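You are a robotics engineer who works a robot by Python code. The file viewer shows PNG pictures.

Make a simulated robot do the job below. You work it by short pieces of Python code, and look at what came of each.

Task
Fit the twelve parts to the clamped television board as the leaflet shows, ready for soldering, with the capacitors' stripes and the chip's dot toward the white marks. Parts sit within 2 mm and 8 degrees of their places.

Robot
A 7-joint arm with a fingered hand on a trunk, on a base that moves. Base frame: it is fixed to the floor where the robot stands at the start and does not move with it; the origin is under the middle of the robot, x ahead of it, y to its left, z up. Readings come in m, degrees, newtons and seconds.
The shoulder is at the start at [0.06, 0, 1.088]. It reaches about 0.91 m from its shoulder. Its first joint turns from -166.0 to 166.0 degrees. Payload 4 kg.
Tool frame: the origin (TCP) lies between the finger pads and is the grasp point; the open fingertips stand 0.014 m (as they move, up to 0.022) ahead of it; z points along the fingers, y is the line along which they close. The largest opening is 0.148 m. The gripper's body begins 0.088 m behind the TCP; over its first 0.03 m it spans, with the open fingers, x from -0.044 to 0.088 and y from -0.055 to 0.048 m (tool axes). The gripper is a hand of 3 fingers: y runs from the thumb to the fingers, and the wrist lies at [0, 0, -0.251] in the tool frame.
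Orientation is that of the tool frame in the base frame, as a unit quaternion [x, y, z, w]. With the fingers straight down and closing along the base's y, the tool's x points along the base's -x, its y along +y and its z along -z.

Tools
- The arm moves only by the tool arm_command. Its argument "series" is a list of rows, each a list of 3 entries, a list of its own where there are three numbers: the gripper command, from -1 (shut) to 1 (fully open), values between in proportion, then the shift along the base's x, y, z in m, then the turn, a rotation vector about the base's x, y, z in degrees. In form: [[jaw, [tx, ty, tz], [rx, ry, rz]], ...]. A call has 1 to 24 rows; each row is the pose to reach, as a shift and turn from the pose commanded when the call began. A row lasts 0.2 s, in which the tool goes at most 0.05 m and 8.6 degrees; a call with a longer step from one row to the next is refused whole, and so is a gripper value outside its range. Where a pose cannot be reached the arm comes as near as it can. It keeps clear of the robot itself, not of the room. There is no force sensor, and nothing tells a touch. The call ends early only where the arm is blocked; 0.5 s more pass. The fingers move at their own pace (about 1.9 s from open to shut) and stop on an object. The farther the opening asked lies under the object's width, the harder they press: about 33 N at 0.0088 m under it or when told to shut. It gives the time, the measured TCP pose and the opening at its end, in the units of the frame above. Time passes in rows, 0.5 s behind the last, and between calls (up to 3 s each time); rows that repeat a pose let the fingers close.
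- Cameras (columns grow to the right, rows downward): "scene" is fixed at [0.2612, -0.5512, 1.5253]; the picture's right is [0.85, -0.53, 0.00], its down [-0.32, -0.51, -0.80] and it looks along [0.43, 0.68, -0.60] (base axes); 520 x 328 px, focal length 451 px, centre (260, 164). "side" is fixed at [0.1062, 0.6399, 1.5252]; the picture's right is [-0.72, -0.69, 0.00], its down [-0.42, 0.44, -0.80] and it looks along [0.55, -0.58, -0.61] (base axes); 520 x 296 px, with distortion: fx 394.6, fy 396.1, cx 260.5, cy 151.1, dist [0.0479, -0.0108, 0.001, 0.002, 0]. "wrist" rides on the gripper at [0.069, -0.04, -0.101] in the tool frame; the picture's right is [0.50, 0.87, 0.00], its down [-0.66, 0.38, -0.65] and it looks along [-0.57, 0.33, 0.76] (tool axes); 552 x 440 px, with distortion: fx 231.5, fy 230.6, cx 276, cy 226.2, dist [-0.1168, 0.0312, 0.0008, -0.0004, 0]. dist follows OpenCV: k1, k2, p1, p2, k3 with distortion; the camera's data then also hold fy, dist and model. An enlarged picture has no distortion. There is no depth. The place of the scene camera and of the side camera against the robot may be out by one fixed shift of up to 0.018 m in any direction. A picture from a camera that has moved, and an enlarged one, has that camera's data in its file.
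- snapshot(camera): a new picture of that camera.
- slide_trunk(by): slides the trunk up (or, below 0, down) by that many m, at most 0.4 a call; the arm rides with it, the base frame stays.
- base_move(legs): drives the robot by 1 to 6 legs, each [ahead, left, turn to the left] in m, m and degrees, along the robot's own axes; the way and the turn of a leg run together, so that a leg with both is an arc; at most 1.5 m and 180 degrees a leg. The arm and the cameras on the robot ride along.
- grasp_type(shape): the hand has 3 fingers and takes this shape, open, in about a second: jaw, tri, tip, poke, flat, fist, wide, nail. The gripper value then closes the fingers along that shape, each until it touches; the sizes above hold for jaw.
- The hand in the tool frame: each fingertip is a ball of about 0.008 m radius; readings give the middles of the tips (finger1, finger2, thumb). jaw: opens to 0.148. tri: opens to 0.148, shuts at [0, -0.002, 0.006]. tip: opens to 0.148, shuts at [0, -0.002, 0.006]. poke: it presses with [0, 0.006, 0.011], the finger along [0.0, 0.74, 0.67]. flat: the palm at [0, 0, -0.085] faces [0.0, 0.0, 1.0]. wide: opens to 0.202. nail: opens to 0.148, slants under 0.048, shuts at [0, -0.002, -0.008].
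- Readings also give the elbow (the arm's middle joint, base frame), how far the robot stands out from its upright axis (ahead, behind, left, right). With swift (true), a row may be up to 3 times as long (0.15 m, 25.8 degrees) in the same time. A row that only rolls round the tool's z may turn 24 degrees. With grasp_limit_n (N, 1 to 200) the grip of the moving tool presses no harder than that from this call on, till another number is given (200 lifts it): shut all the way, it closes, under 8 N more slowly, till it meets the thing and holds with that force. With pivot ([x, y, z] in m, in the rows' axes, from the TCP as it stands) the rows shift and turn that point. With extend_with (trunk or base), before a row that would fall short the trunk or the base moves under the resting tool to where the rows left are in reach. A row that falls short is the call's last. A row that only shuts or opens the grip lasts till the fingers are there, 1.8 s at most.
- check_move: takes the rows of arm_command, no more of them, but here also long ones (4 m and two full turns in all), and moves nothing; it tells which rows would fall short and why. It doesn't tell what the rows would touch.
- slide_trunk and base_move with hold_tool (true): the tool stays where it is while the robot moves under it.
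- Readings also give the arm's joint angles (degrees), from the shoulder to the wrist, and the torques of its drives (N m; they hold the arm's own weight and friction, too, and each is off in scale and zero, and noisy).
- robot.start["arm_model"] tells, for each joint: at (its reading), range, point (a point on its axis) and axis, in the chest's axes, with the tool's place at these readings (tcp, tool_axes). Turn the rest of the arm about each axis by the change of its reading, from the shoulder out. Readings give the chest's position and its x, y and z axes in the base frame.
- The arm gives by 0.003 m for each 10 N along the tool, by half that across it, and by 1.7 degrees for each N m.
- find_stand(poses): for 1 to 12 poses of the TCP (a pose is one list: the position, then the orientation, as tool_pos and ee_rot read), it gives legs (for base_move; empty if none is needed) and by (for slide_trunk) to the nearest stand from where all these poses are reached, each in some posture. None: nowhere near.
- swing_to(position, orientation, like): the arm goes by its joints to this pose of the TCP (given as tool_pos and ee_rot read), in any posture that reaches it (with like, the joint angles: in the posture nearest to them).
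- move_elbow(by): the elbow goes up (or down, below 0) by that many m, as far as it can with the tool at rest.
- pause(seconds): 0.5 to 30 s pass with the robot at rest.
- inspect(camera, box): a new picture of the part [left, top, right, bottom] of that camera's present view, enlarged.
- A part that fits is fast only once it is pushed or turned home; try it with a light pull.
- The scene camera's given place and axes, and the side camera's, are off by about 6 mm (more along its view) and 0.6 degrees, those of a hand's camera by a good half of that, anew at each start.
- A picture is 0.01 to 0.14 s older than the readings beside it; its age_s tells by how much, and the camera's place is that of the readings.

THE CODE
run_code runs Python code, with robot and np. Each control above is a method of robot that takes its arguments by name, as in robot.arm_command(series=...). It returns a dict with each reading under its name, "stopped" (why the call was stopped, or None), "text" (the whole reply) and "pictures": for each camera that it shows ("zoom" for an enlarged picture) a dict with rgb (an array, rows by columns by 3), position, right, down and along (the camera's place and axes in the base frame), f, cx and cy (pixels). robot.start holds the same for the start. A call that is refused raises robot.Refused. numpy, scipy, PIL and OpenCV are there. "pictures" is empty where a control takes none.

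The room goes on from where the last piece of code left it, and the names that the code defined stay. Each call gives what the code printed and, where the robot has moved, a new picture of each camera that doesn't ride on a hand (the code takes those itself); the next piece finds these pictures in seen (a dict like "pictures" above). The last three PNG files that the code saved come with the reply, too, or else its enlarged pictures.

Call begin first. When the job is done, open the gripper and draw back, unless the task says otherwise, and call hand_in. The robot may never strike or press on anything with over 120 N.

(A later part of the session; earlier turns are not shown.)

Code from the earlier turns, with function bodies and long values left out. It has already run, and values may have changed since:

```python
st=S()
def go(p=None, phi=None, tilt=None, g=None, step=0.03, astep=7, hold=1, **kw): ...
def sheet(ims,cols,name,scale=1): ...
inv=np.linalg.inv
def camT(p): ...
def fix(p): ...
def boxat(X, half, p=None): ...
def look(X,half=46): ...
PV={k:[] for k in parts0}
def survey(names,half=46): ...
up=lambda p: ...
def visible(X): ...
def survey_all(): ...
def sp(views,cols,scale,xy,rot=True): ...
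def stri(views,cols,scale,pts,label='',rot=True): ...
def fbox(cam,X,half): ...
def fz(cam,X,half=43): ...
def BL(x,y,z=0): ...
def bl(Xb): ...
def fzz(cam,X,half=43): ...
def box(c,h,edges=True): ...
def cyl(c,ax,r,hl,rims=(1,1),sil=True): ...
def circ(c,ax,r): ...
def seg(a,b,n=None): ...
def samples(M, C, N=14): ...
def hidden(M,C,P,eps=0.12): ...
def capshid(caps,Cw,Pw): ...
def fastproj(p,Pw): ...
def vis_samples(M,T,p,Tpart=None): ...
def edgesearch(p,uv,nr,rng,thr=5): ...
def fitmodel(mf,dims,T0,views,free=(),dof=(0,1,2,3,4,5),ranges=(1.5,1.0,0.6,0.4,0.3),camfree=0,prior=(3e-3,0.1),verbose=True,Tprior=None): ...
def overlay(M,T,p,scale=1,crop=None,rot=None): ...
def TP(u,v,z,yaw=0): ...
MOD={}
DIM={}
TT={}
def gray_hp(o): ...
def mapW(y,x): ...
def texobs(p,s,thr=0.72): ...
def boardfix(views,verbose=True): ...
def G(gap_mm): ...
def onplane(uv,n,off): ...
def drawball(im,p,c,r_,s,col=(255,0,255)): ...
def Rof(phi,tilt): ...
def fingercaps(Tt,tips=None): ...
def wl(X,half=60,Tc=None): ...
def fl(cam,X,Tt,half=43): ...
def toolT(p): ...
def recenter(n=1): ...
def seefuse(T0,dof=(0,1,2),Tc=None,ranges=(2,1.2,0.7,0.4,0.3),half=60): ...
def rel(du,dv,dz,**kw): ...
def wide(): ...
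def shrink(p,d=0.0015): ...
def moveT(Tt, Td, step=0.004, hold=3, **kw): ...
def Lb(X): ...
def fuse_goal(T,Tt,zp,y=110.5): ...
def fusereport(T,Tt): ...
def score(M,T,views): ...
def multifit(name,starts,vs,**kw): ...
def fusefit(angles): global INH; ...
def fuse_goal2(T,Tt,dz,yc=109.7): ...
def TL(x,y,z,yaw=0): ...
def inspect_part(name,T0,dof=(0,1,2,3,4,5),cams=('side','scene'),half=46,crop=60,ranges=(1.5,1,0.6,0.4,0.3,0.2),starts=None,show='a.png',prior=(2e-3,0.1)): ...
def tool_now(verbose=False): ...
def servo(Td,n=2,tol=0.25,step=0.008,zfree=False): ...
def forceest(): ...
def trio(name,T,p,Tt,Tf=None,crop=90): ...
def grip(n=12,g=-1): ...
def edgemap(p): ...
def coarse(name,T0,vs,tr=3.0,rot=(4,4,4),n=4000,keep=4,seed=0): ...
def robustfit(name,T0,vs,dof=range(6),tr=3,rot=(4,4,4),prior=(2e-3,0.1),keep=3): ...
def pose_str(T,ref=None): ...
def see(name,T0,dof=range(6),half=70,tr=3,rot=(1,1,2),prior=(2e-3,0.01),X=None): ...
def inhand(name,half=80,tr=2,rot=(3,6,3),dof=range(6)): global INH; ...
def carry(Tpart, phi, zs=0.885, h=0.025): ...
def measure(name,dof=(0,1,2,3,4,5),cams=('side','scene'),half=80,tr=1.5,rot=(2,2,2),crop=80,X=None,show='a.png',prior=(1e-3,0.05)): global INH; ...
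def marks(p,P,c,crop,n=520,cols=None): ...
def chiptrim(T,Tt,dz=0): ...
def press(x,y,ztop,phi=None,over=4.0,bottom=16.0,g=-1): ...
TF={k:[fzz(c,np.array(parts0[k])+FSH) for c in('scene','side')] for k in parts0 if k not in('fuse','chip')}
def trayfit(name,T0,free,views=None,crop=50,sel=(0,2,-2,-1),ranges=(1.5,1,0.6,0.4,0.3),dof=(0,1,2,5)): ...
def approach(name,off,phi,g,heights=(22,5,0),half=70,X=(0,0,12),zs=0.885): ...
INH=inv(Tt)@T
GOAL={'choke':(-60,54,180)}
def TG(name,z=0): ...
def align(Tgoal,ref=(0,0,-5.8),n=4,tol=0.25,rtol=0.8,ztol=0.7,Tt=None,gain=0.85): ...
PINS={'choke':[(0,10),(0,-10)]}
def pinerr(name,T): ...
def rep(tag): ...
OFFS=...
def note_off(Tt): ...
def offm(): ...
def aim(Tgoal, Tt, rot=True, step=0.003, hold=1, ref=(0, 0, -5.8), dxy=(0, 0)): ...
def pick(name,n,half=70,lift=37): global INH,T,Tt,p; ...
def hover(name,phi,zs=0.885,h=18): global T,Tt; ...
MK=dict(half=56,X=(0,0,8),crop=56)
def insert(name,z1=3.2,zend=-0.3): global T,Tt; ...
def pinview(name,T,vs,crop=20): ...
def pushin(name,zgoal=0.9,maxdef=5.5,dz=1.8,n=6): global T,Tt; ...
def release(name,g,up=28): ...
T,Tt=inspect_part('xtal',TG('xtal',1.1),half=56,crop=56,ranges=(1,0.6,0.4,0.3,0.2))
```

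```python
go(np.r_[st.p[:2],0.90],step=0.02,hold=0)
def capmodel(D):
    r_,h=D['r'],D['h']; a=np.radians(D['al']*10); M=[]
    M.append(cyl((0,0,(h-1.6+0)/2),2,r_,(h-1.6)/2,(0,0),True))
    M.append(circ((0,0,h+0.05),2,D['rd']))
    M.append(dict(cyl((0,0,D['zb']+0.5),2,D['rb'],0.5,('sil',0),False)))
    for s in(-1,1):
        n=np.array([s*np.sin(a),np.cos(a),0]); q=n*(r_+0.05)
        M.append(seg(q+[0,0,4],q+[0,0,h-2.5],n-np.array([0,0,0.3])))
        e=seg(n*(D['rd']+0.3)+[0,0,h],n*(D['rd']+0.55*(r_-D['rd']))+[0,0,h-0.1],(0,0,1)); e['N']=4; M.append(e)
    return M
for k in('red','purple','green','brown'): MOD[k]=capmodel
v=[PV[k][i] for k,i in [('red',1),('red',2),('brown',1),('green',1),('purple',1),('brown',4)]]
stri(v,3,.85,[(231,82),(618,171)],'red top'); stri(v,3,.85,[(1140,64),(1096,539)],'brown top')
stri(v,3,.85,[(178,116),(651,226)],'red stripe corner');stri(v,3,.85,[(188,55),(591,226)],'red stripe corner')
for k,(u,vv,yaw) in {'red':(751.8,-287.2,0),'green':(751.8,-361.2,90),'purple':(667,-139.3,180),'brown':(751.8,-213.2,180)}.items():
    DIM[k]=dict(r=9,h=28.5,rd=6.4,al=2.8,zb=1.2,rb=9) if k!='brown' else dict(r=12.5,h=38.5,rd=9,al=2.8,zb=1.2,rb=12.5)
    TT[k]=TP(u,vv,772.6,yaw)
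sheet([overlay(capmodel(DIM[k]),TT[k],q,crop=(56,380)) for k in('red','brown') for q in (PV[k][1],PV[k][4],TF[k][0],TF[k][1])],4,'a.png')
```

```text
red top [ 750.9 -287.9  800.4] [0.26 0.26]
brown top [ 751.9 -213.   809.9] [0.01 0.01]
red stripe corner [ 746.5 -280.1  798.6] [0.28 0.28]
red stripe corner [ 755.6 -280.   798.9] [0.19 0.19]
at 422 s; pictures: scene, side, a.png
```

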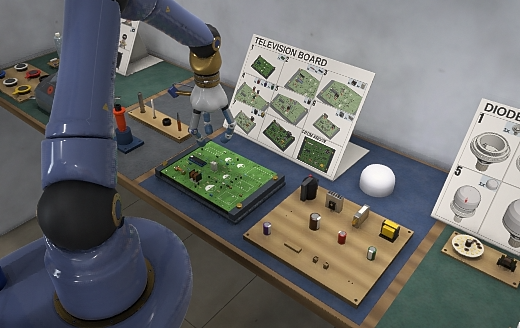

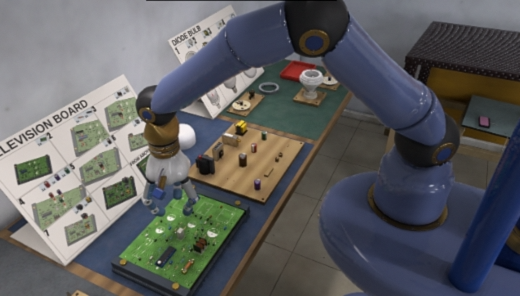

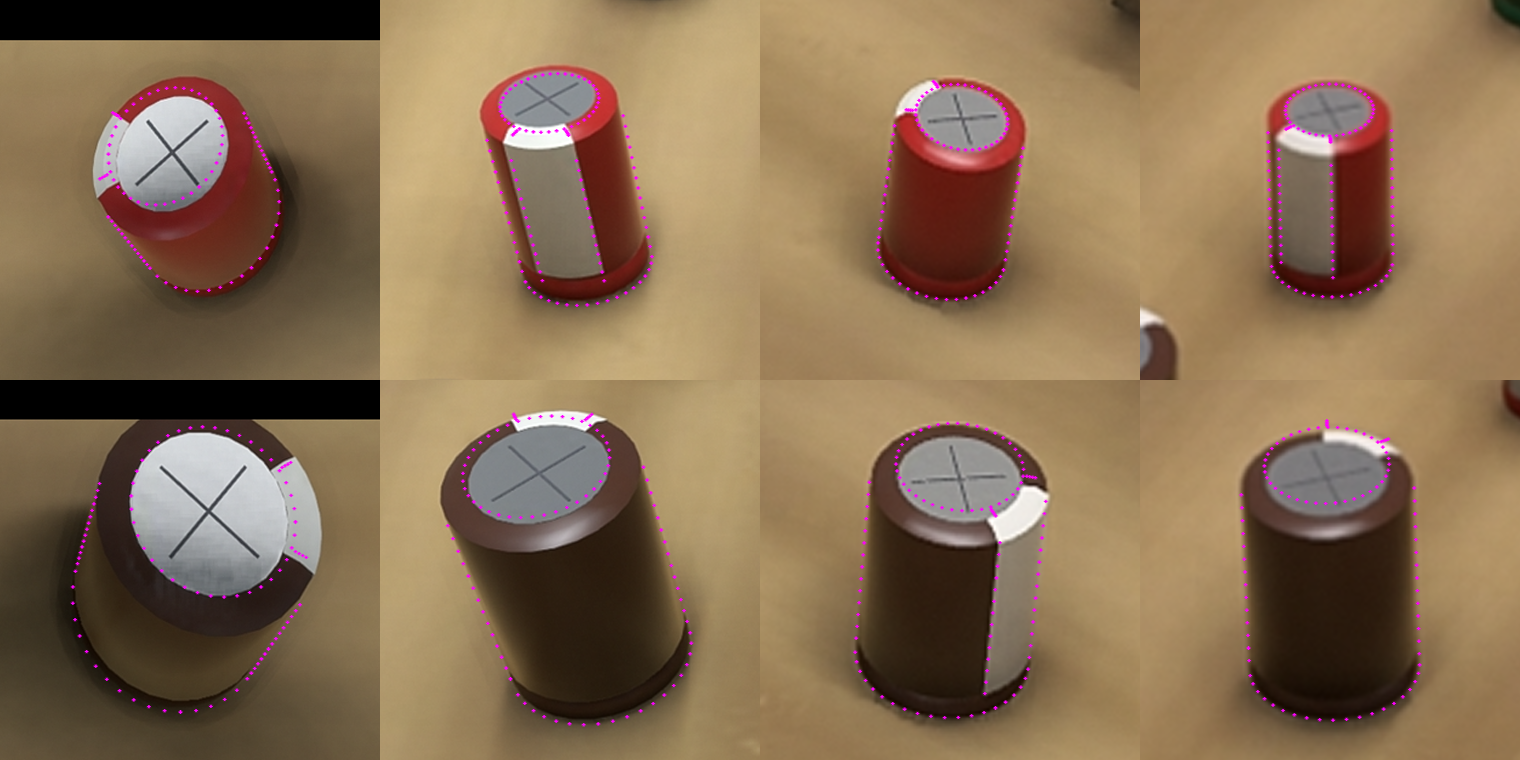

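```python
def capmodel(D):
    r_,h=D['r'],D['h']; a=np.radians(D['al']*10); hs=h-D['sh']; M=[]
    M.append(cyl((0,0,(hs+4)/2),2,r_,(hs-4)/2,(0,1),True))
    M.append(circ((0,0,h+0.05),2,D['rd']))
    M.append(cyl((0,0,D['zb']+1.2),2,D['rb'],1.2,('sil',0),False))
    for s in(-1,1):
        n=np.array([s*np.sin(a),np.cos(a),0]); q=n*(r_+0.08)
        M.append(seg(q+[0,0,5],q+[0,0,hs-0.5],n))
        e=seg(n*(D['rd']+0.3)+[0,0,h],n*(D['rd']+0.5*(r_-D['rd']))+[0,0,h-0.15],(0,0,1)); e['N']=4; M.append(e)
    return M
ims=[]
for k in('red','purple','green','brown'):
    MOD[k]=capmodel
    DIM[k]=dict(r=9,h=28.0,rd=6.4,al=2.9,zb=1.4,rb=9,sh=1.6) if k!='brown' else dict(r=12.5,h=37,rd=9,al=2.9,zb=1.4,rb=12.5,sh=1.8)
    ims+=trayfit(k,TT[k],('r','h','rd','al','zb','sh'),crop=56,sel=(1,-2),dof=(0,1,5))
sheet(ims,4,'a.png')
```

```text
fit n [135, 127, 153, 159, 159, 151, 124, 151, 142, 148, 162] med 0.53 pos [ 751.84 -287.23  772.6 ] rot [0.   0.   0.06] sig [0.05 0.04 2.39] {'r': np.float64(8.95), 'h': np.float64(28.19), 'rd': np.float64(6.29), 'al': np.float64(3.05), 'zb': np.float64(1.2), 'sh': np.float64(1.17)}
fit n [154, 149, 121, 139, 137, 157, 133] med 0.58 pos [ 666.94 -139.34  772.6 ] rot [   0.      0.   -179.89] sig [0.05 0.04 3.41] {'r': np.float64(8.99), 'h': np.float64(28.07), 'rd': np.float64(6.29), 'al': np.float64(3.04), 'zb': np.float64(1.08), 'sh': np.float64(1.14)}
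fit n [154, 148, 145, 138, 126, 125, 164, 146] med 0.55 pos [ 751.81 -361.29  772.6 ] rot [ 0.   0.  90.4] sig [0.04 0.06 3.21] {'r': np.float64(8.95), 'h': np.float64(28.23), 'rd': np.float64(6.29), 'al': np.float64(3.06), 'zb': np.float64(1.21), 'sh': np.float64(1.18)}
fit n [142, 108, 133, 133, 128, 139, 102, 139, 140, 135] med 0.56 pos [ 751.94 -213.31  772.6 ] rot [   0.     0.  -179.9] sig [0.06 0.05 2.59] {'r': np.float64(12.46), 'h': np.float64(36.03), 'rd': np.float64(8.74), 'al': np.float64(3.01), 'zb': np.float64(1.09), 'sh': np.float64(1.12)}
at 422 s; pictures: a.png
```

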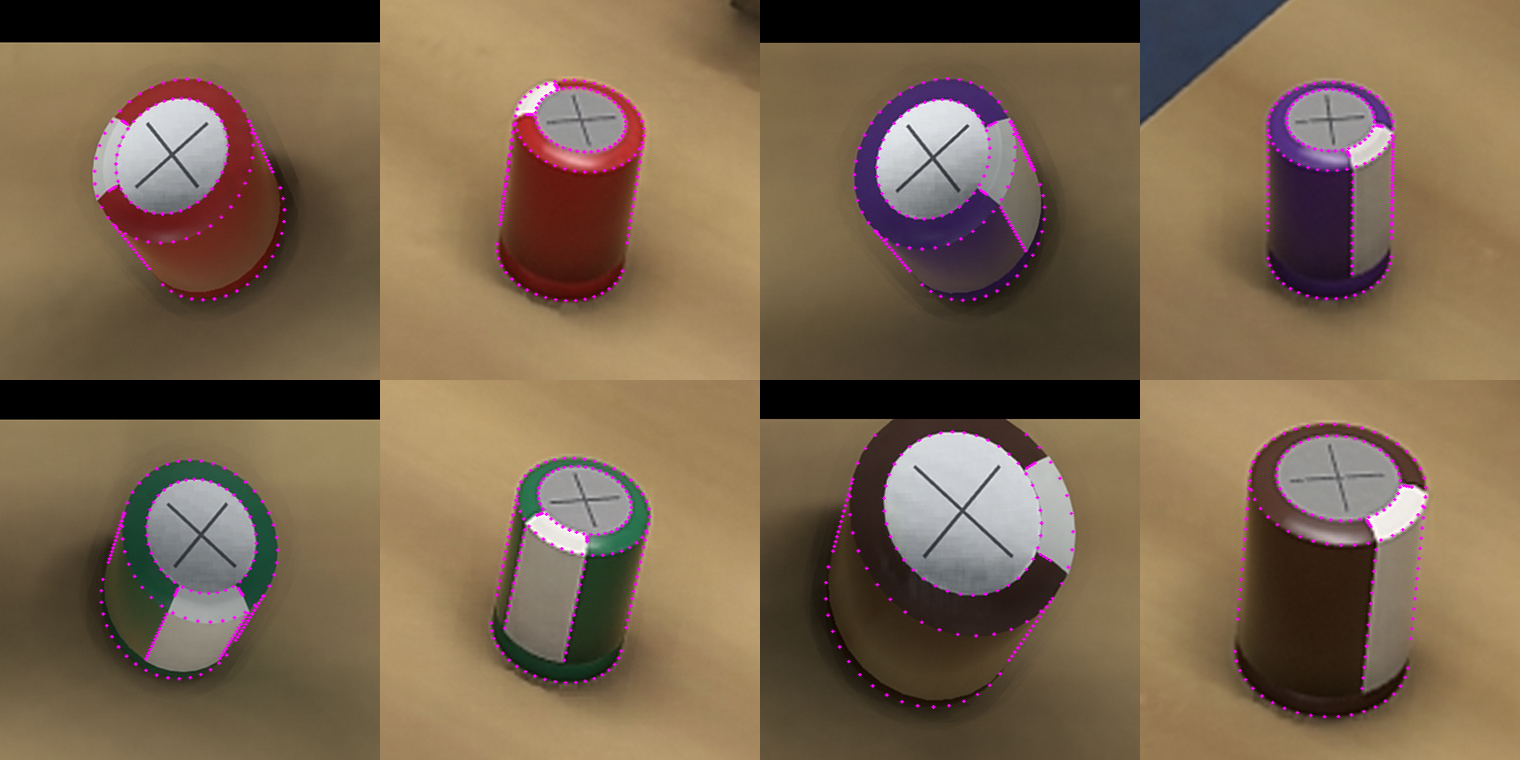

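```python
for k in('red','purple','green'): DIM[k]=dict(r=8.97,h=28.15,rd=6.29,al=3.05,zb=1.15,rb=9,sh=1.16)
GOAL.update(red=(60,48,0),purple=(60,3,0),green=(0,0,0),brown=(-60,0,0))
for k in('red','purple','green'): PINS[k]=[(0,3.75),(0,-3.75)]
PINS['brown']=[(0,5),(0,-5)]
T,p,Tt=approach('red',(0,0,6+22),-100,G(34),half=60,X=(0,0,14))
if np.abs((inv(Tt)@T)[:2,3]).max()<0.0015: pick('red',5,half=60)
```

```text
score [0.8431]
red world [ 751.16 -288.05  772.71] euler [0.   0.   0.06] | in tool [-0.72  1.79 49.07]
score [0.8738]
red world [ 752.24 -287.2   772.84] euler [0.   0.   0.06] | in tool [ 0.47 -0.36 34.02]
score [0.8407]
red world [ 750.03 -287.6   772.84] euler [0.   0.   0.06] | in tool [ 0.17  0.06 27.86]
[ 0.17  0.06 27.86] euler [-179.94    0.21   79.94]
gap 0.0142 [ 14.    8.2   5.1 -12.7   6.2   4.9  -0.3 -13.7   6.4]
score [0.7859]
in hand [ 0.24  0.85 26.97] euler [178.86  -1.72  80.85] tips [ 14.    8.2   5.1 -12.7   6.2   4.9  -0.3 -13.7   6.4]
score [0.7753]
in hand [ 0.22  1.05 27.09] euler [179.06  -2.35  81.1 ] tips [ 13.7   9.6   6.2 -12.6   8.7   5.8  -0.4 -12.6   6.4]
at 436 s; pictures: scene, side, a.png
```

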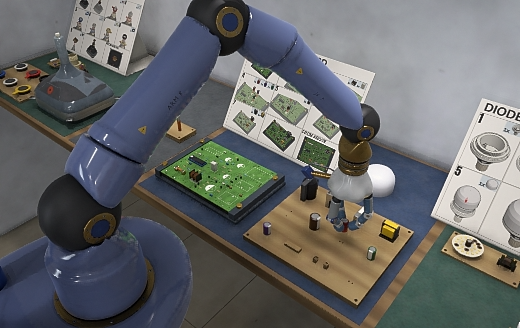

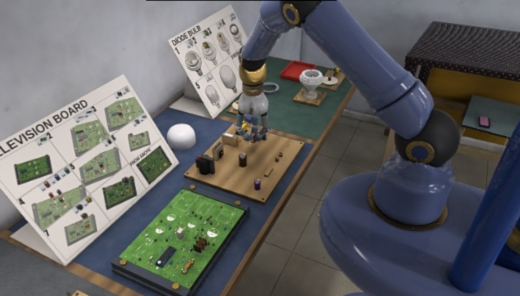

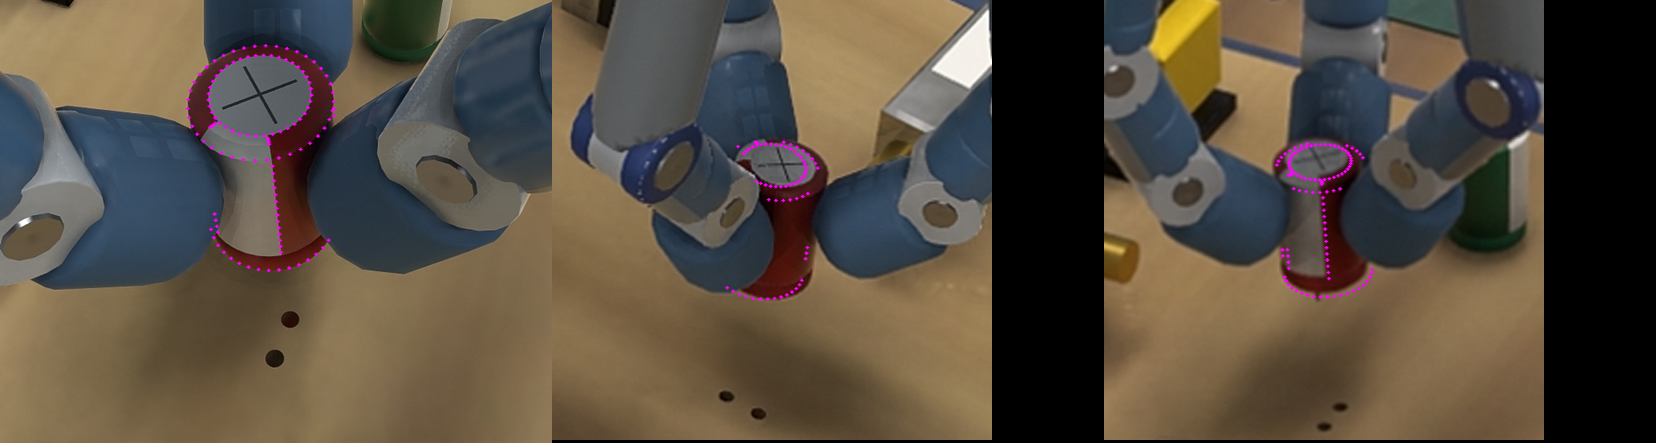

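```python
MK=dict(half=60,X=(0,0,10),crop=60)
hover('red',-100)
```

```text
tcp bench [0.8049 0.1089 0.8337] cmd [0.8047 0.1093 0.8337] phi -100.10 zaxis [ 0.0024  0.0038 -1.    ] gap 0.0141 J [-37.3, 54.2, -25.5, 79.6, 26.4, 51.9, 15.1] t 443.3
score [0.7872 0.8471 0.8938]
in hand [ 0.52  1.57 27.24] euler [179.77  -0.39  80.61] | on board [59.27 48.06 17.35] euler [-0.06  0.27 -0.65]
score [0.7756 0.8    0.798 ]
in hand [ 0.64  1.49 27.02] euler [179.65  -0.33  80.67] | on board [60.12 47.82 14.43] euler [-0.2   0.22 -0.19]
score [0.7947 0.7864 0.8702]
in hand [ 0.54  1.37 27.13] euler [179.76  -0.83  81.12] | on board [60.13 47.93 10.55] euler [ 0.18  0.37 -0.11]
score [0.7994 0.8442 0.897 ]
in hand [ 0.46  1.35 27.19] euler [179.85  -0.95  81.09] | on board [58.96 48.04  8.94] euler [-0.07  0.17 -0.1 ]
pin tips vs holes [[-1.05, 0.03, 3.13], [-1.06, 0.03, 3.14]]
offsets [[-0.24, 0.24, -0.43], [0.07, -0.03, 0.79], [0.12, 0.07, -0.16], [-1.01, 0.29, -0.23]]
at 445 s; pictures: scene, side, a.png
```

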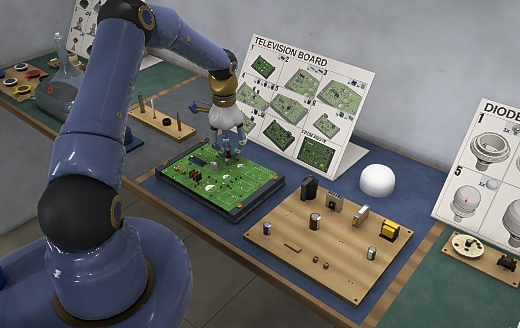

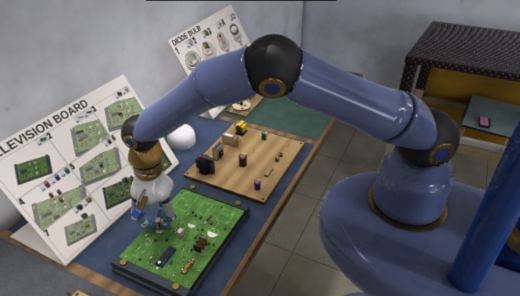

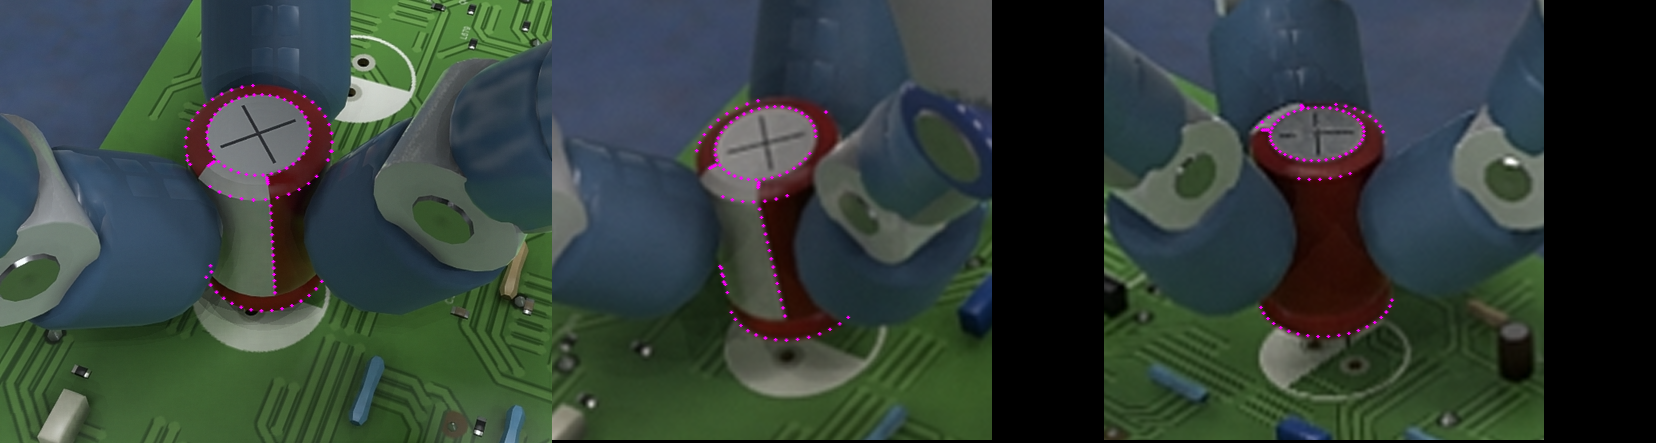

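```python
def insert(name,z1=3.5,zgoal=0.45,maxdef=4.5):
    global T,Tt
    aim(TG(name,z1),Tt,rot=False,step=0.0009,hold=1); T,Tt=measure(name,tr=2,rot=(5,5,3),**MK); e=pinerr(name,T); print('off',(Lb(Tt[:3,3])-Lb(st.p)).round(2))
    if e[:,2].max()<0.2 and np.abs(e[:,:2]).max()<0.6:
        pushin(name,zgoal=zgoal,maxdef=maxdef); pinerr(name,T); return True
    print('NOT IN'); return False
insert('red')
```

```text
score [0.8086 0.8043 0.8537]
in hand [ 0.56  1.93 26.7 ] euler [179.48   0.3   81.15] | on board [60.01 48.67  4.96] euler [-0.47 -1.12 -0.15]
pin tips vs holes [[0.13, 0.63, -0.87], [0.11, 0.63, -0.81]]
off [-0.88  0.82  0.96]
NOT IN
at 447 s; pictures: scene, side, a.png
```

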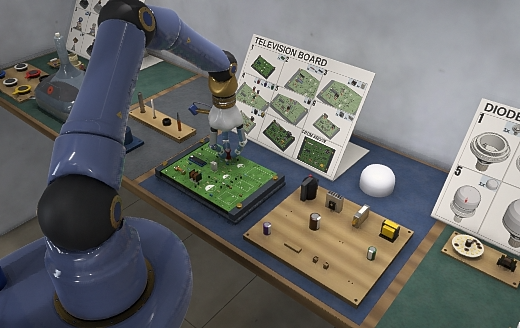

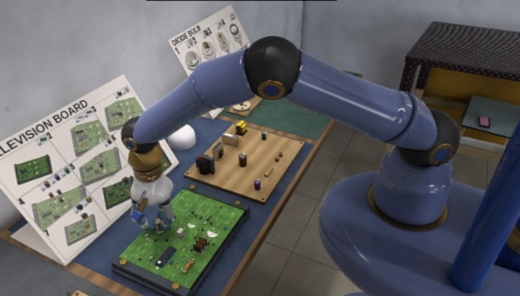

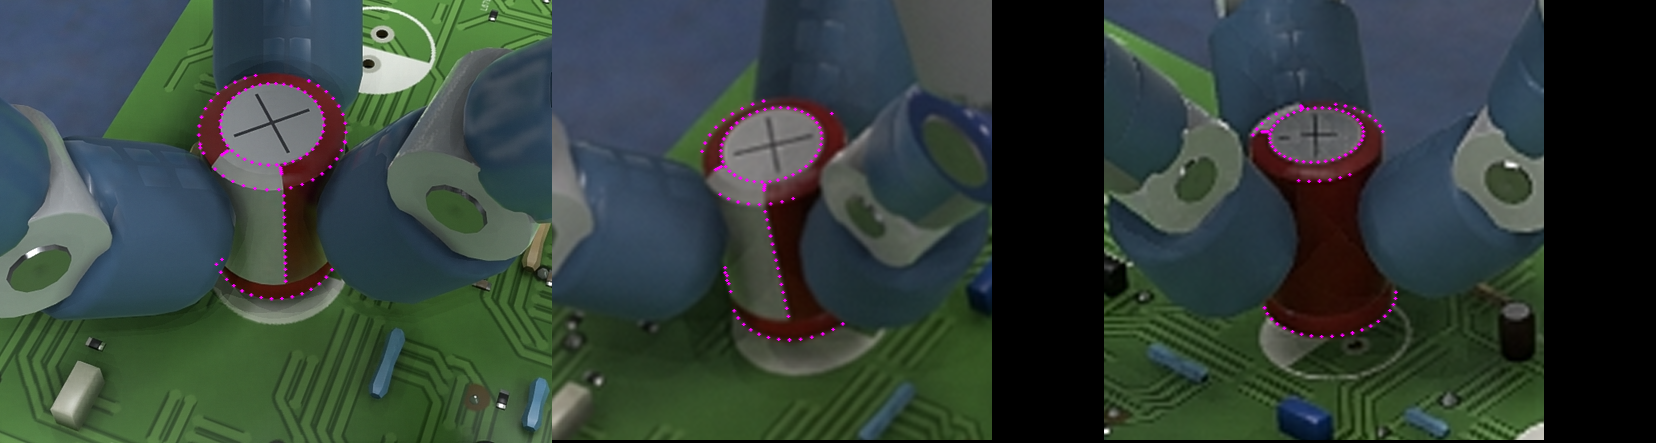

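```python
rel(0.3,-0.5,-1.0,step=0.001,hold=1); T,Tt=measure('red',tr=2,rot=(3,3,2),show=None,**MK); pinerr('red',T); print('off',(Lb(Tt[:3,3])-Lb(st.p)).round(2))
pushin('red',zgoal=0.45,maxdef=4.5); pinerr('red',T)
```

```text
score [0.8248 0.8497 0.9004]
in hand [ 1.44  1.94 26.42] euler [-178.57    0.56   81.01] | on board [59.97 48.55  4.66] euler [ 1.52 -1.4   0.01]
pin tips vs holes [[0.11, 0.7, -1.03], [0.12, 0.7, -1.23]]
off [-1.37  0.3   1.37]
score [0.8252 0.8309 0.8975]
in hand [ 1.08  2.04 26.1 ] euler [-179.51    0.75   81.03] | on board [59.95 48.49  4.14] euler [ 0.57 -1.62 -0.03]
off [-1.44  0.62  2.33] [-0.52, -16.83, -2.22, -3.89, 0.01, -0.03, 0.02]
score [0.8199 0.8719 0.8766]
in hand [ 1.02  2.11 25.94] euler [-179.66    0.92   81.08] | on board [59.95 48.43  2.92] euler [ 0.42 -1.82 -0.07]
off [-1.5   0.64  2.74] [-0.5, -16.5, -2.08, -3.58, 0.03, -0.03, 0.01]
score [0.8255 0.8535 0.8554]
in hand [ 1.03  2.13 23.84] euler [179.61   0.39  81.26] | on board [60.   48.49  2.42] euler [-0.33 -1.28 -0.23]
off [-1.43  0.7   1.95] [-0.51, -16.31, -2.03, -3.71, 0.04, -0.07, 0.01]
score [0.8065 0.8576 0.8548]
in hand [ 1.09  2.19 23.1 ] euler [179.67   0.43  81.17] | on board [60.03 48.49  2.36] euler [-0.26 -1.32 -0.13]
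off [-1.47  0.65  2.95] [-0.62, -16.23, -1.94, -3.64, 0.08, -0.06, 0.02]
score [0.8186 0.8415 0.8561]
in hand [ 1.41  1.65 21.15] euler [-179.69   -1.14   81.34] | on board [60.08 48.43  2.31] euler [ 0.4   0.24 -0.28]
off [-0.9   0.18  2.75] [-0.29, -16.25, -2.25, -3.54, -0.01, -0.13, 0.0]
score [0.815  0.8099 0.8458]
in hand [ 1.25  1.64 19.35] euler [179.96  -1.41  81.39] | on board [60.11 48.46  2.22] euler [ 0.04  0.5  -0.34]
off [-0.81  0.37  2.67] [-0.66, -16.17, -1.94, -3.81, 0.12, -0.18, 0.02]
pin tips vs holes [[0.09, 0.46, -3.58], [0.04, 0.46, -3.58]]
at 453 s; pictures: scene, side, a.png
```

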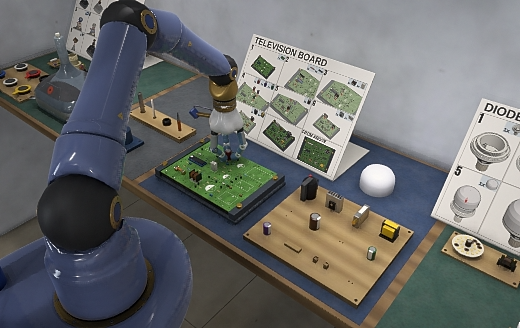

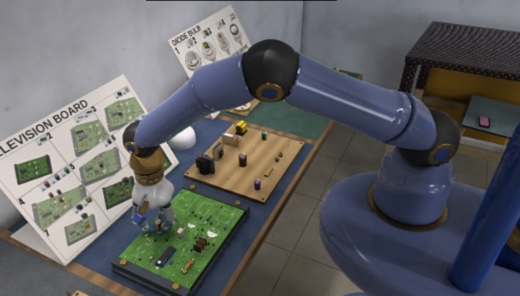

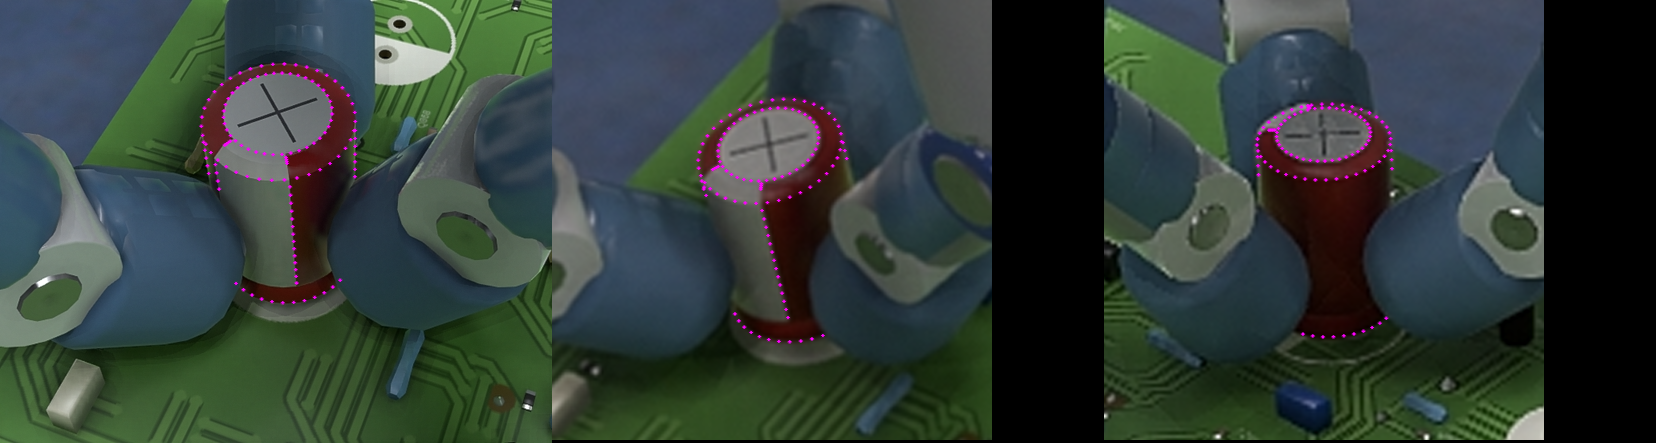

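```python
release('red',G(23))
press(60,48.3,28.15,over=4.0,bottom=16.5)
go(g=G(45),hold=4)
T,Tt=inspect_part('red',TG('red',0.3),half=60,crop=60,ranges=(1,0.6,0.4,0.3,0.2),starts=[TG('red',z) for z in(0,1,2)])
```

```text
pressed: tool [60.49 47.42 44.42] wanted z 40.65 tips [5.4 6.2 5.9]
boardfix n 309 err 0.031 tool shift mm [ 0.34 -0.51 -0.94] rot [-0.11 -0.01  0.  ]
score [0.8828 0.8683 0.8074]
red on board [60.16 48.35  0.04] euler [ 0.68  0.03 -0.19]
at 466 s; pictures: scene, side, a.png
```

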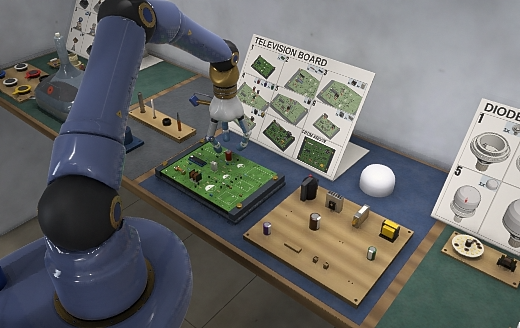

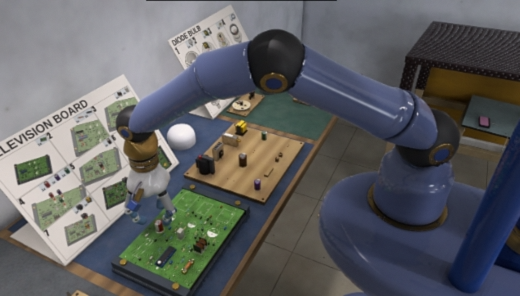

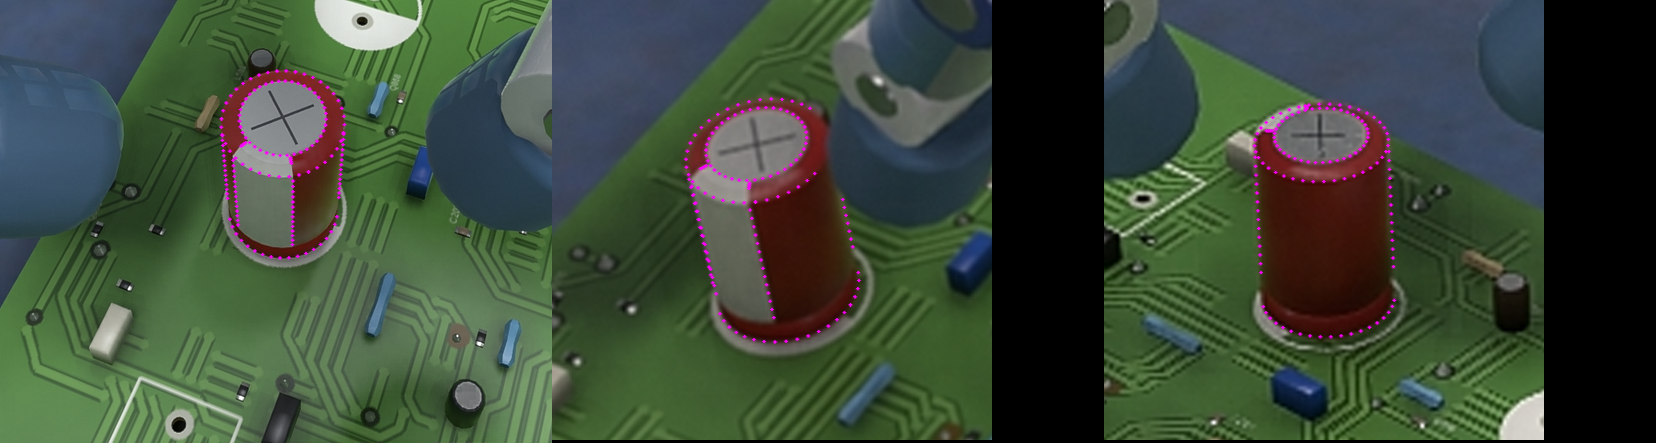

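```python
def pushin(name,zgoal=0.45,maxdef=4.5,dz=1.8,n=5,maxslip=2.5):
    global T,Tt
    h0=INH[2,3]
    for i in range(n):
        z=Lb(T[:3,3])[2]; d=Lb(Tt[:3,3])-Lb(st.p)-np.mean(OFFS[-10:],0)
        if z<zgoal or d[2]>maxdef or (h0-INH[2,3])*1000>maxslip: break
        rel(0,0,-dz,step=0.001,hold=2)
        T,Tt=measure(name,tr=2.5,rot=(3,3,2),**MK); print('off',(Lb(Tt[:3,3])-Lb(st.p)).round(2))
def insert(name,z1=3.5,zgoal=0.45,maxdef=4.5):
    global T,Tt
    aim(TG(name,z1),Tt,rot=False,step=0.0009,hold=1); T,Tt=measure(name,tr=2,rot=(5,5,3),**MK); e=pinerr(name,T); print('off',(Lb(Tt[:3,3])-Lb(st.p)).round(2))
    if e[:,2].max()<-0.3 and np.abs(e[:,:2]).max()<0.8:
        pushin(name,zgoal=zgoal,maxdef=maxdef); pinerr(name,T); return True
    print('NOT IN'); return False
T,p,Tt=approach('purple',(0,0,6+23),-280,G(34),half=60,X=(0,0,14))
if np.abs((inv(Tt)@T)[:2,3]).max()<0.0015: pick('purple',6,half=60)
```

```text
score [0.8511]
purple world [ 667.2  -139.9   771.62] euler [   0.      0.   -179.89] | in tool [-0.59 -0.77 52.44]
score [0.8605]
purple world [ 666.2  -139.36  771.92] euler [   0.      0.   -179.89] | in tool [-0.14 -0.04 32.66]
score [0.8399]
purple world [ 666.86 -138.24  773.12] euler [   0.      0.   -179.89] | in tool [ 0.7   0.62 29.55]
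[ 0.7   0.62 29.55] euler [-179.91   -0.05   79.79]
gap 0.0125 [ 14.4   7.7   5.4 -12.8   6.7   5.6  -0.1 -12.3   6.2]
score [0.8965]
in hand [ 0.74  1.78 28.68] euler [179.88  -2.27  81.13] tips [ 14.4   7.7   5.4 -12.8   6.7   5.6  -0.1 -12.3   6.2]
score [0.8809]
in hand [ 0.73  2.17 28.72] euler [179.17  -1.52  79.23] tips [ 15.    8.7   5.8 -12.6   8.1   6.1  -0.1 -12.3   6.2]
at 483 s; pictures: scene, side, a.png
```

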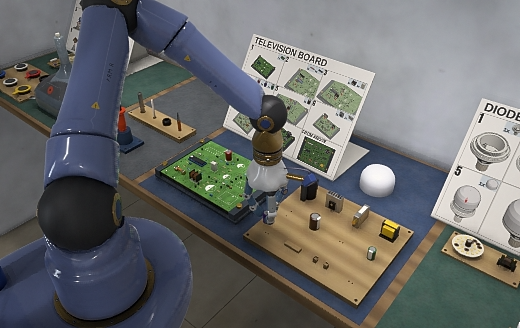

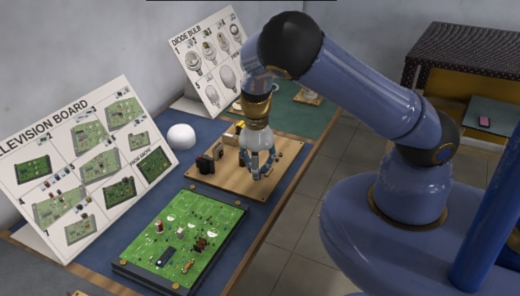

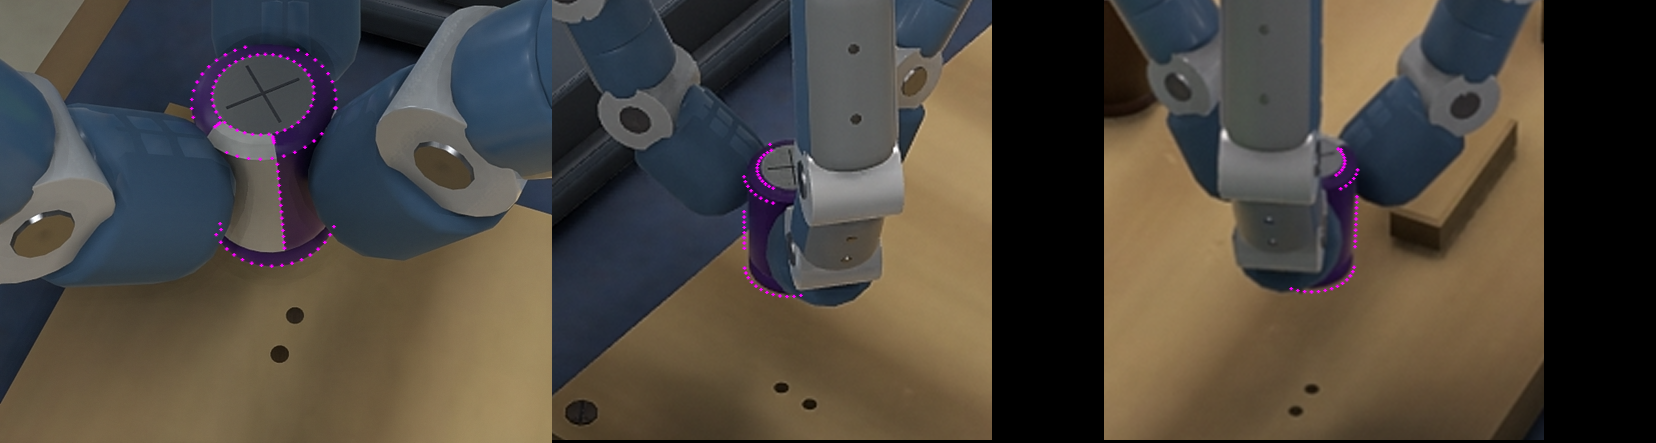

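```python
hover('purple',-100)
ok=insert('purple')
```

```text
tcp bench [0.8039 0.0638 0.8352] cmd [0.8039 0.0641 0.8353] phi -100.10 zaxis [-0.0003  0.0045 -1.    ] gap 0.0132 J [-33.3, 51.8, -24.9, 84.1, 25.8, 49.8, 10.4] t 492.8
score [0.8084 0.8269 0.8615]
in hand [ 1.    1.97 28.55] euler [-178.89   -2.54   82.15] | on board [58.95  3.92 18.2 ] euler [ 1.19  2.64 -2.3 ]
score [0.8197 0.7715 0.8503]
in hand [ 1.03  2.66 28.71] euler [-179.2    -0.52   82.14] | on board [59.72  3.05 12.95] euler [-0.26 -1.89  0.28]
score [0.8472 0.8419 0.8432]
in hand [ 0.88  2.3  29.06] euler [178.83  -2.36  77.64] | on board [59.39  2.38  9.81] euler [-2.15  1.89  4.4 ]
score [0.837  0.7431 0.7962]
in hand [ 0.77  1.68 28.57] euler [179.68  -2.57  81.32] | on board [60.12  2.43  9.53] euler [ 1.    0.15 -3.64]
pin tips vs holes [[0.35, -0.48, 3.79], [-0.12, -0.46, 3.66]]
offsets [[-0.09, 0.95, 0.1], [-1.0, 1.03, 0.2], [-0.8, 0.56, -0.69], [0.08, 0.26, -0.38]]
score [0.8486 0.8566 0.9267]
in hand [ 0.65  2.22 27.99] euler [178.58  -1.7   78.74] | on board [59.97  3.32  5.11] euler [-0.24 -0.82 -1.03]
pin tips vs holes [[0.12, 0.29, -0.71], [-0.02, 0.29, -0.68]]
off [-1.    1.37  0.81]
score [0.8503 0.8562 0.8978]
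in hand [ 0.61  2.25 27.91] euler [178.42  -1.54  78.57] | on board [59.99  3.35  4.47] euler [-0.4  -1.02 -0.84]
off [-1.01  1.45  1.89]
score [0.8379 0.8885 0.8669]
in hand [ 0.55  2.32 27.81] euler [178.15  -1.13  78.47] | on board [59.96  3.44  3.08] euler [-0.65 -1.45 -0.75]
off [-1.1  1.6  2.2]
score [0.7939 0.8404 0.867 ]
in hand [ 0.69  2.04 27.67] euler [179.    -1.91  78.71] | on board [60.03  3.33  2.05] euler [ 0.24 -0.68 -0.97]
off [-0.79  1.29  2.83]
score [0.8233 0.876  0.8721]
in hand [ 0.62  2.19 27.76] euler [178.94  -1.94  78.75] | on board [60.09  3.4  -0.02] euler [ 0.15 -0.64 -0.99]
off [-0.86  1.47  2.66]
pin tips vs holes [[0.22, 0.41, -5.8], [0.09, 0.41, -5.82]]
at 501 s; pictures: scene, side, a.png
```

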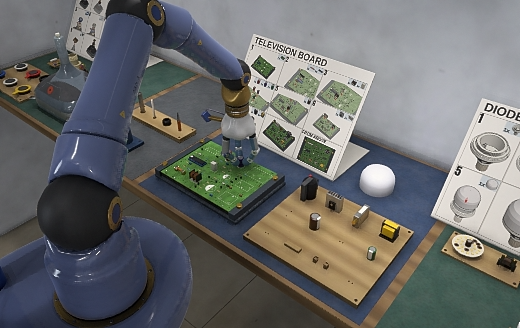

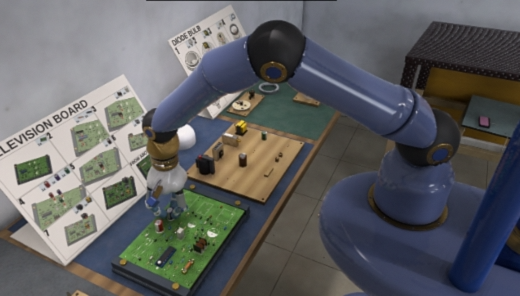

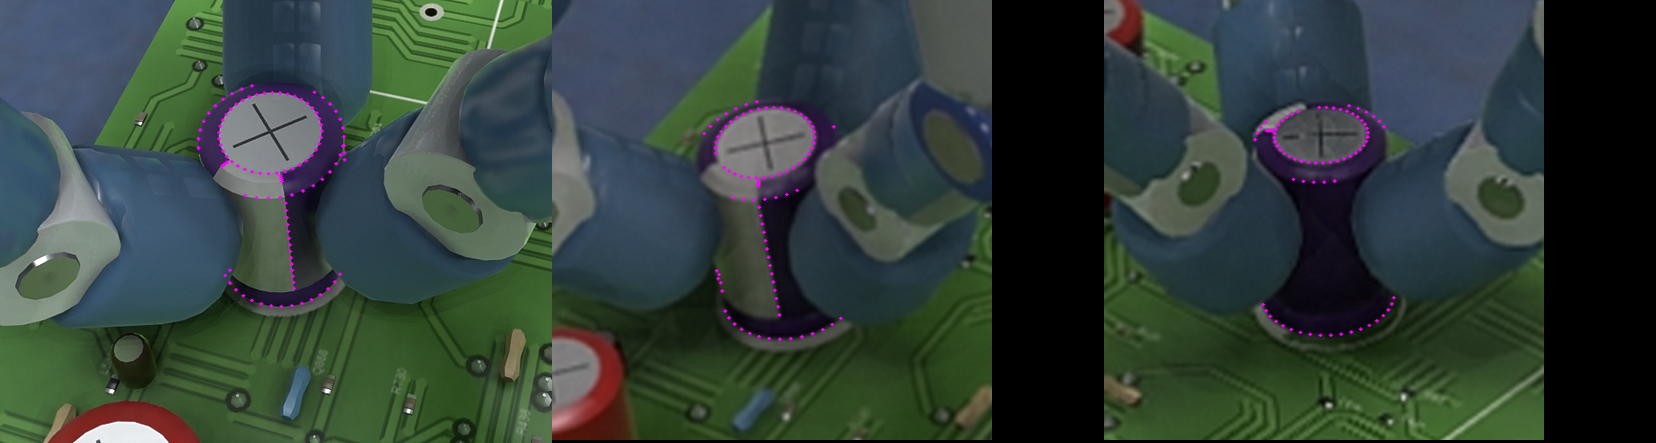

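```python
def finish(name,g,h,zseat=0.0,xy=None,over=4.0,up=30):
    global T,Tt
    c=Lb(T[:3,3]) if xy is None else xy
    release(name,g,up=up); press(c[0],c[1],h,over=over,bottom=16.4)
    go(g=G(45),hold=4)
    T,Tt=inspect_part(name,TG(name,zseat),half=MK['half'],crop=MK['crop'],ranges=(1,0.6,0.4,0.3,0.2),starts=[TG(name,zseat+z) for z in(0,1,2)])
finish('purple',G(25),28.15)
```

```text
pressed: tool [59.92  3.64 43.68] wanted z 40.55 tips [4.8 5.4 4.7]
boardfix n 273 err 0.026 tool shift mm [-1.27 -0.35 -0.08] rot [ 0.09  0.03 -0.05]
score [0.8757 0.8771 0.7872]
purple on board [60.13  3.42 -0.06] euler [-0.05 -0.22 -0.26]
at 514 s; pictures: scene, side, a.png
```

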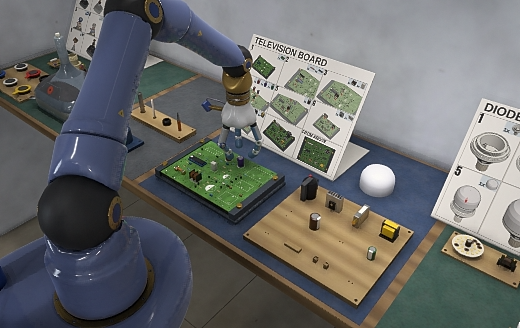

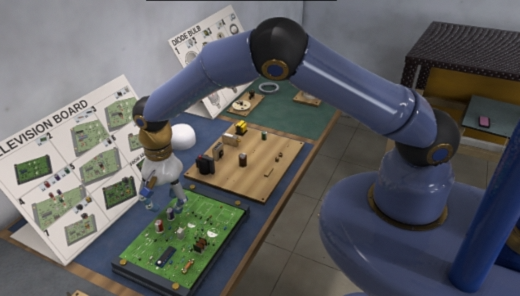

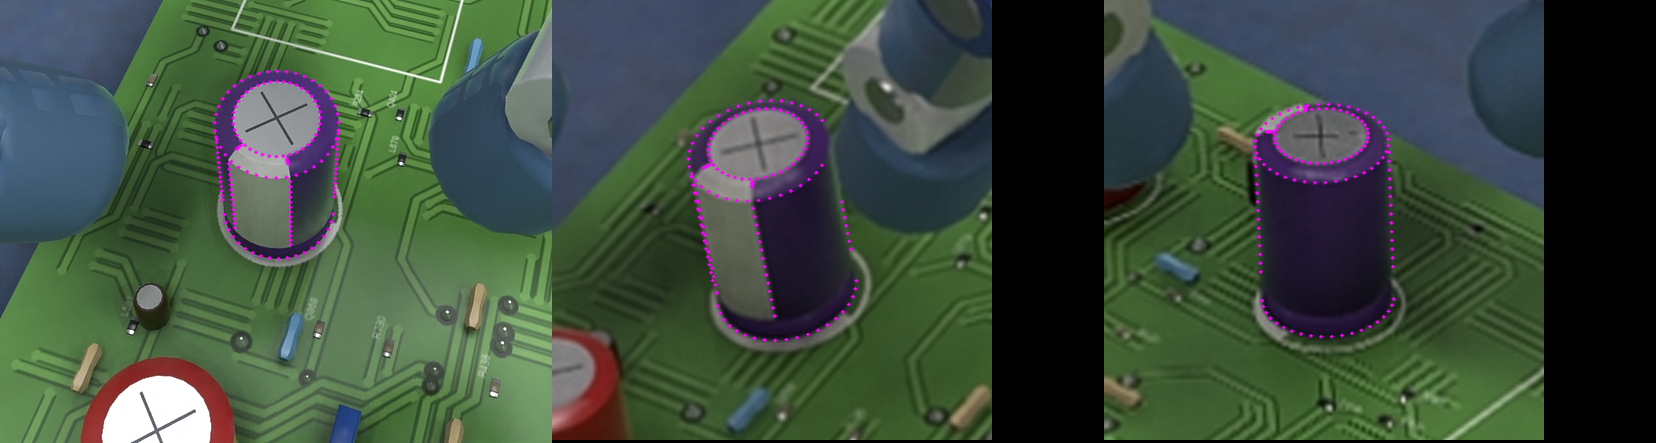

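```python
T,p,Tt=approach('green',(0,0,6+23),-10,G(34),half=60,X=(0,0,14))
if np.abs((inv(Tt)@T)[:2,3]).max()<0.0015: pick('green',5,half=60)
```

```text
score [0.8033]
green world [ 752.59 -362.27  771.19] euler [ 0.   0.  90.4] | in tool [ 0.33  0.69 50.4 ]
score [0.8581]
green world [ 751.98 -362.06  772.58] euler [ 0.   0.  90.4] | in tool [ 0.26 -0.58 34.14]
score [0.8514]
green world [ 751.15 -360.62  772.61] euler [ 0.   0.  90.4] | in tool [-1.05  0.38 29.71]
[-1.05  0.38 29.71] euler [179.49   0.28  79.87]
gap 0.0143 [ 12.    6.3   5.7 -13.5   8.1   5.4   0.6 -15.1   6.3]
score [0.9035]
in hand [-1.33  0.26 29.54] euler [179.78  -0.27  77.91] tips [ 12.    6.3   5.7 -13.5   8.1   5.4   0.6 -15.1   6.3]
score [0.902]
in hand [-1.36  0.24 29.54] euler [179.75  -0.31  78.  ] tips [ 12.    6.3   5.7 -13.5   8.1   5.4   0.6 -15.1   6.3]
at 529 s; pictures: scene, side, a.png
```

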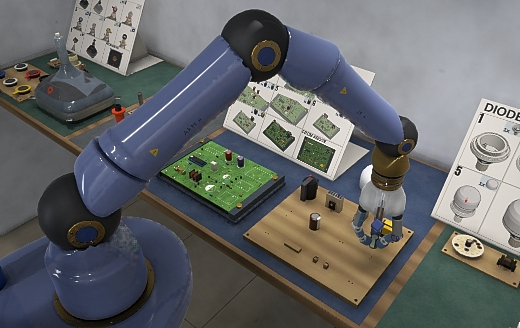

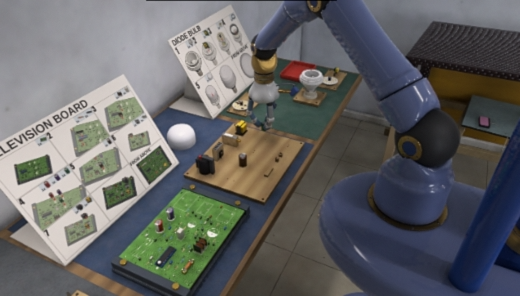

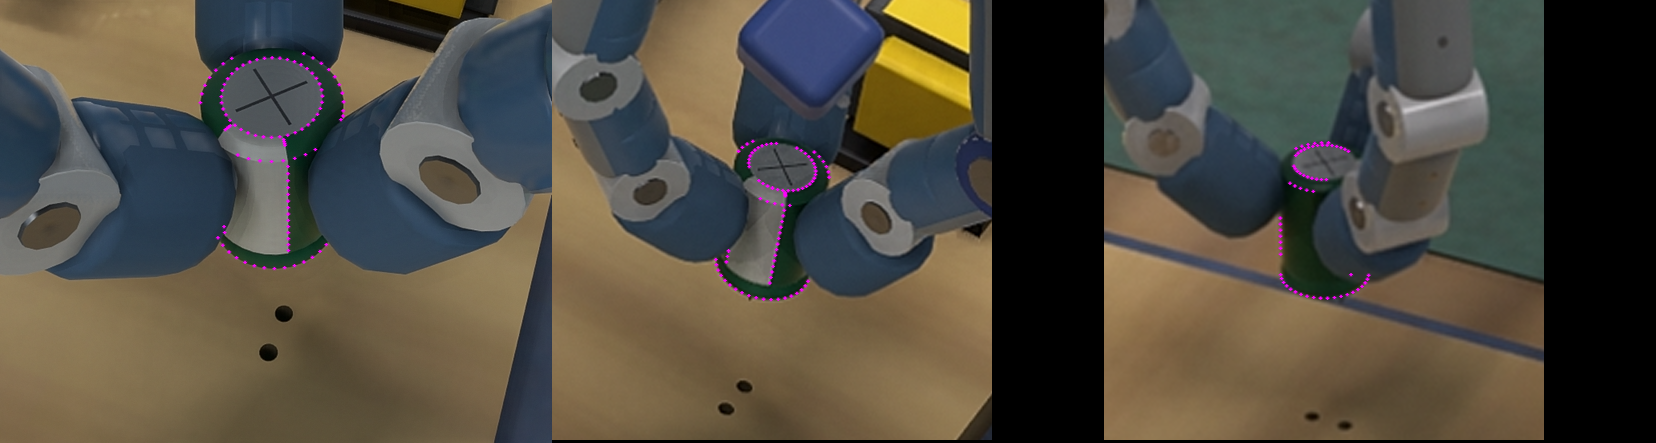

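```python
hover('green',-100)
ok=insert('green')
```

```text
tcp bench [0.7469 0.0625 0.836 ] cmd [0.7468 0.063  0.8362] phi -99.94 zaxis [-0.0041 -0.0048 -1.    ] gap 0.0157 J [-36.9, 44.4, -24.0, 98.8, 24.9, 42.4, 10.5] t 536.1
score [0.7595 0.715  0.7813]
in hand [-1.39  0.84 29.08] euler [179.59   1.24  77.66] | on board [-0.27  0.56 18.75] euler [-0.59 -0.97  2.44]
score [0.7852 0.7489 0.8259]
in hand [-1.36  0.84 29.03] euler [179.61   1.27  77.69] | on board [-0.08  0.47 13.43] euler [-0.3  -0.07 -0.3 ]
score [0.7944 0.708  0.8149]
in hand [-1.38  0.87 29.09] euler [179.64   1.25  77.62] | on board [-0.47 -0.74 11.12] euler [0.14 0.26 0.23]
score [0.7679 0.6717 0.6901]
in hand [-1.41  0.84 29.16] euler [179.65   1.22  77.78] | on board [ 0.21 -0.61  9.07] euler [ 0.09 -0.13 -0.26]
pin tips vs holes [[0.24, -0.6, 3.27], [0.21, -0.6, 3.26]]
offsets [[-0.62, 0.92, 0.27], [-0.72, 1.51, 0.65], [-1.04, 0.44, 0.64], [-0.63, 0.34, 0.36]]
score [0.7735 0.755  0.8665]
in hand [-1.54  1.   28.48] euler [178.77   1.6   77.72] | on board [ 0.01 -0.04  4.95] euler [-0.81 -0.52 -0.19]
pin tips vs holes [[0.08, -0.13, -0.9], [0.05, -0.13, -0.8]]
off [-0.86  0.93  1.26]
score [0.7379 0.766  0.7741]
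in hand [-1.64  0.93 28.32] euler [178.86   1.21  77.67] | on board [ 0.09 -0.11  3.67] euler [-0.71 -0.16 -0.13]
off [-0.71  0.95  1.62]
score [0.7885 0.8357 0.858 ]
in hand [-1.06  1.16 27.59] euler [-178.84   -0.11   77.77] | on board [ 0.21 -0.26  2.92] euler [ 1.58  1.1  -0.22]
off [-0.99  0.29  1.94]
score [0.7703 0.8404 0.8557]
in hand [-1.69  1.04 26.61] euler [-179.53   -0.1    77.78] | on board [ 0.17 -0.23  2.47] euler [ 0.88  1.06 -0.24]
off [-0.8   0.92  2.31]
score [0.7332 0.8186 0.8639]
in hand [-1.15  0.95 25.01] euler [-177.95    0.29   77.53] | on board [ 0.12 -0.37  2.19] euler [ 2.48  0.65 -0.  ]
off [-0.91  0.25  2.23]
pin tips vs holes [[0.06, -0.12, -3.44], [0.05, -0.11, -3.76]]
at 544 s; pictures: scene, side, a.png
```

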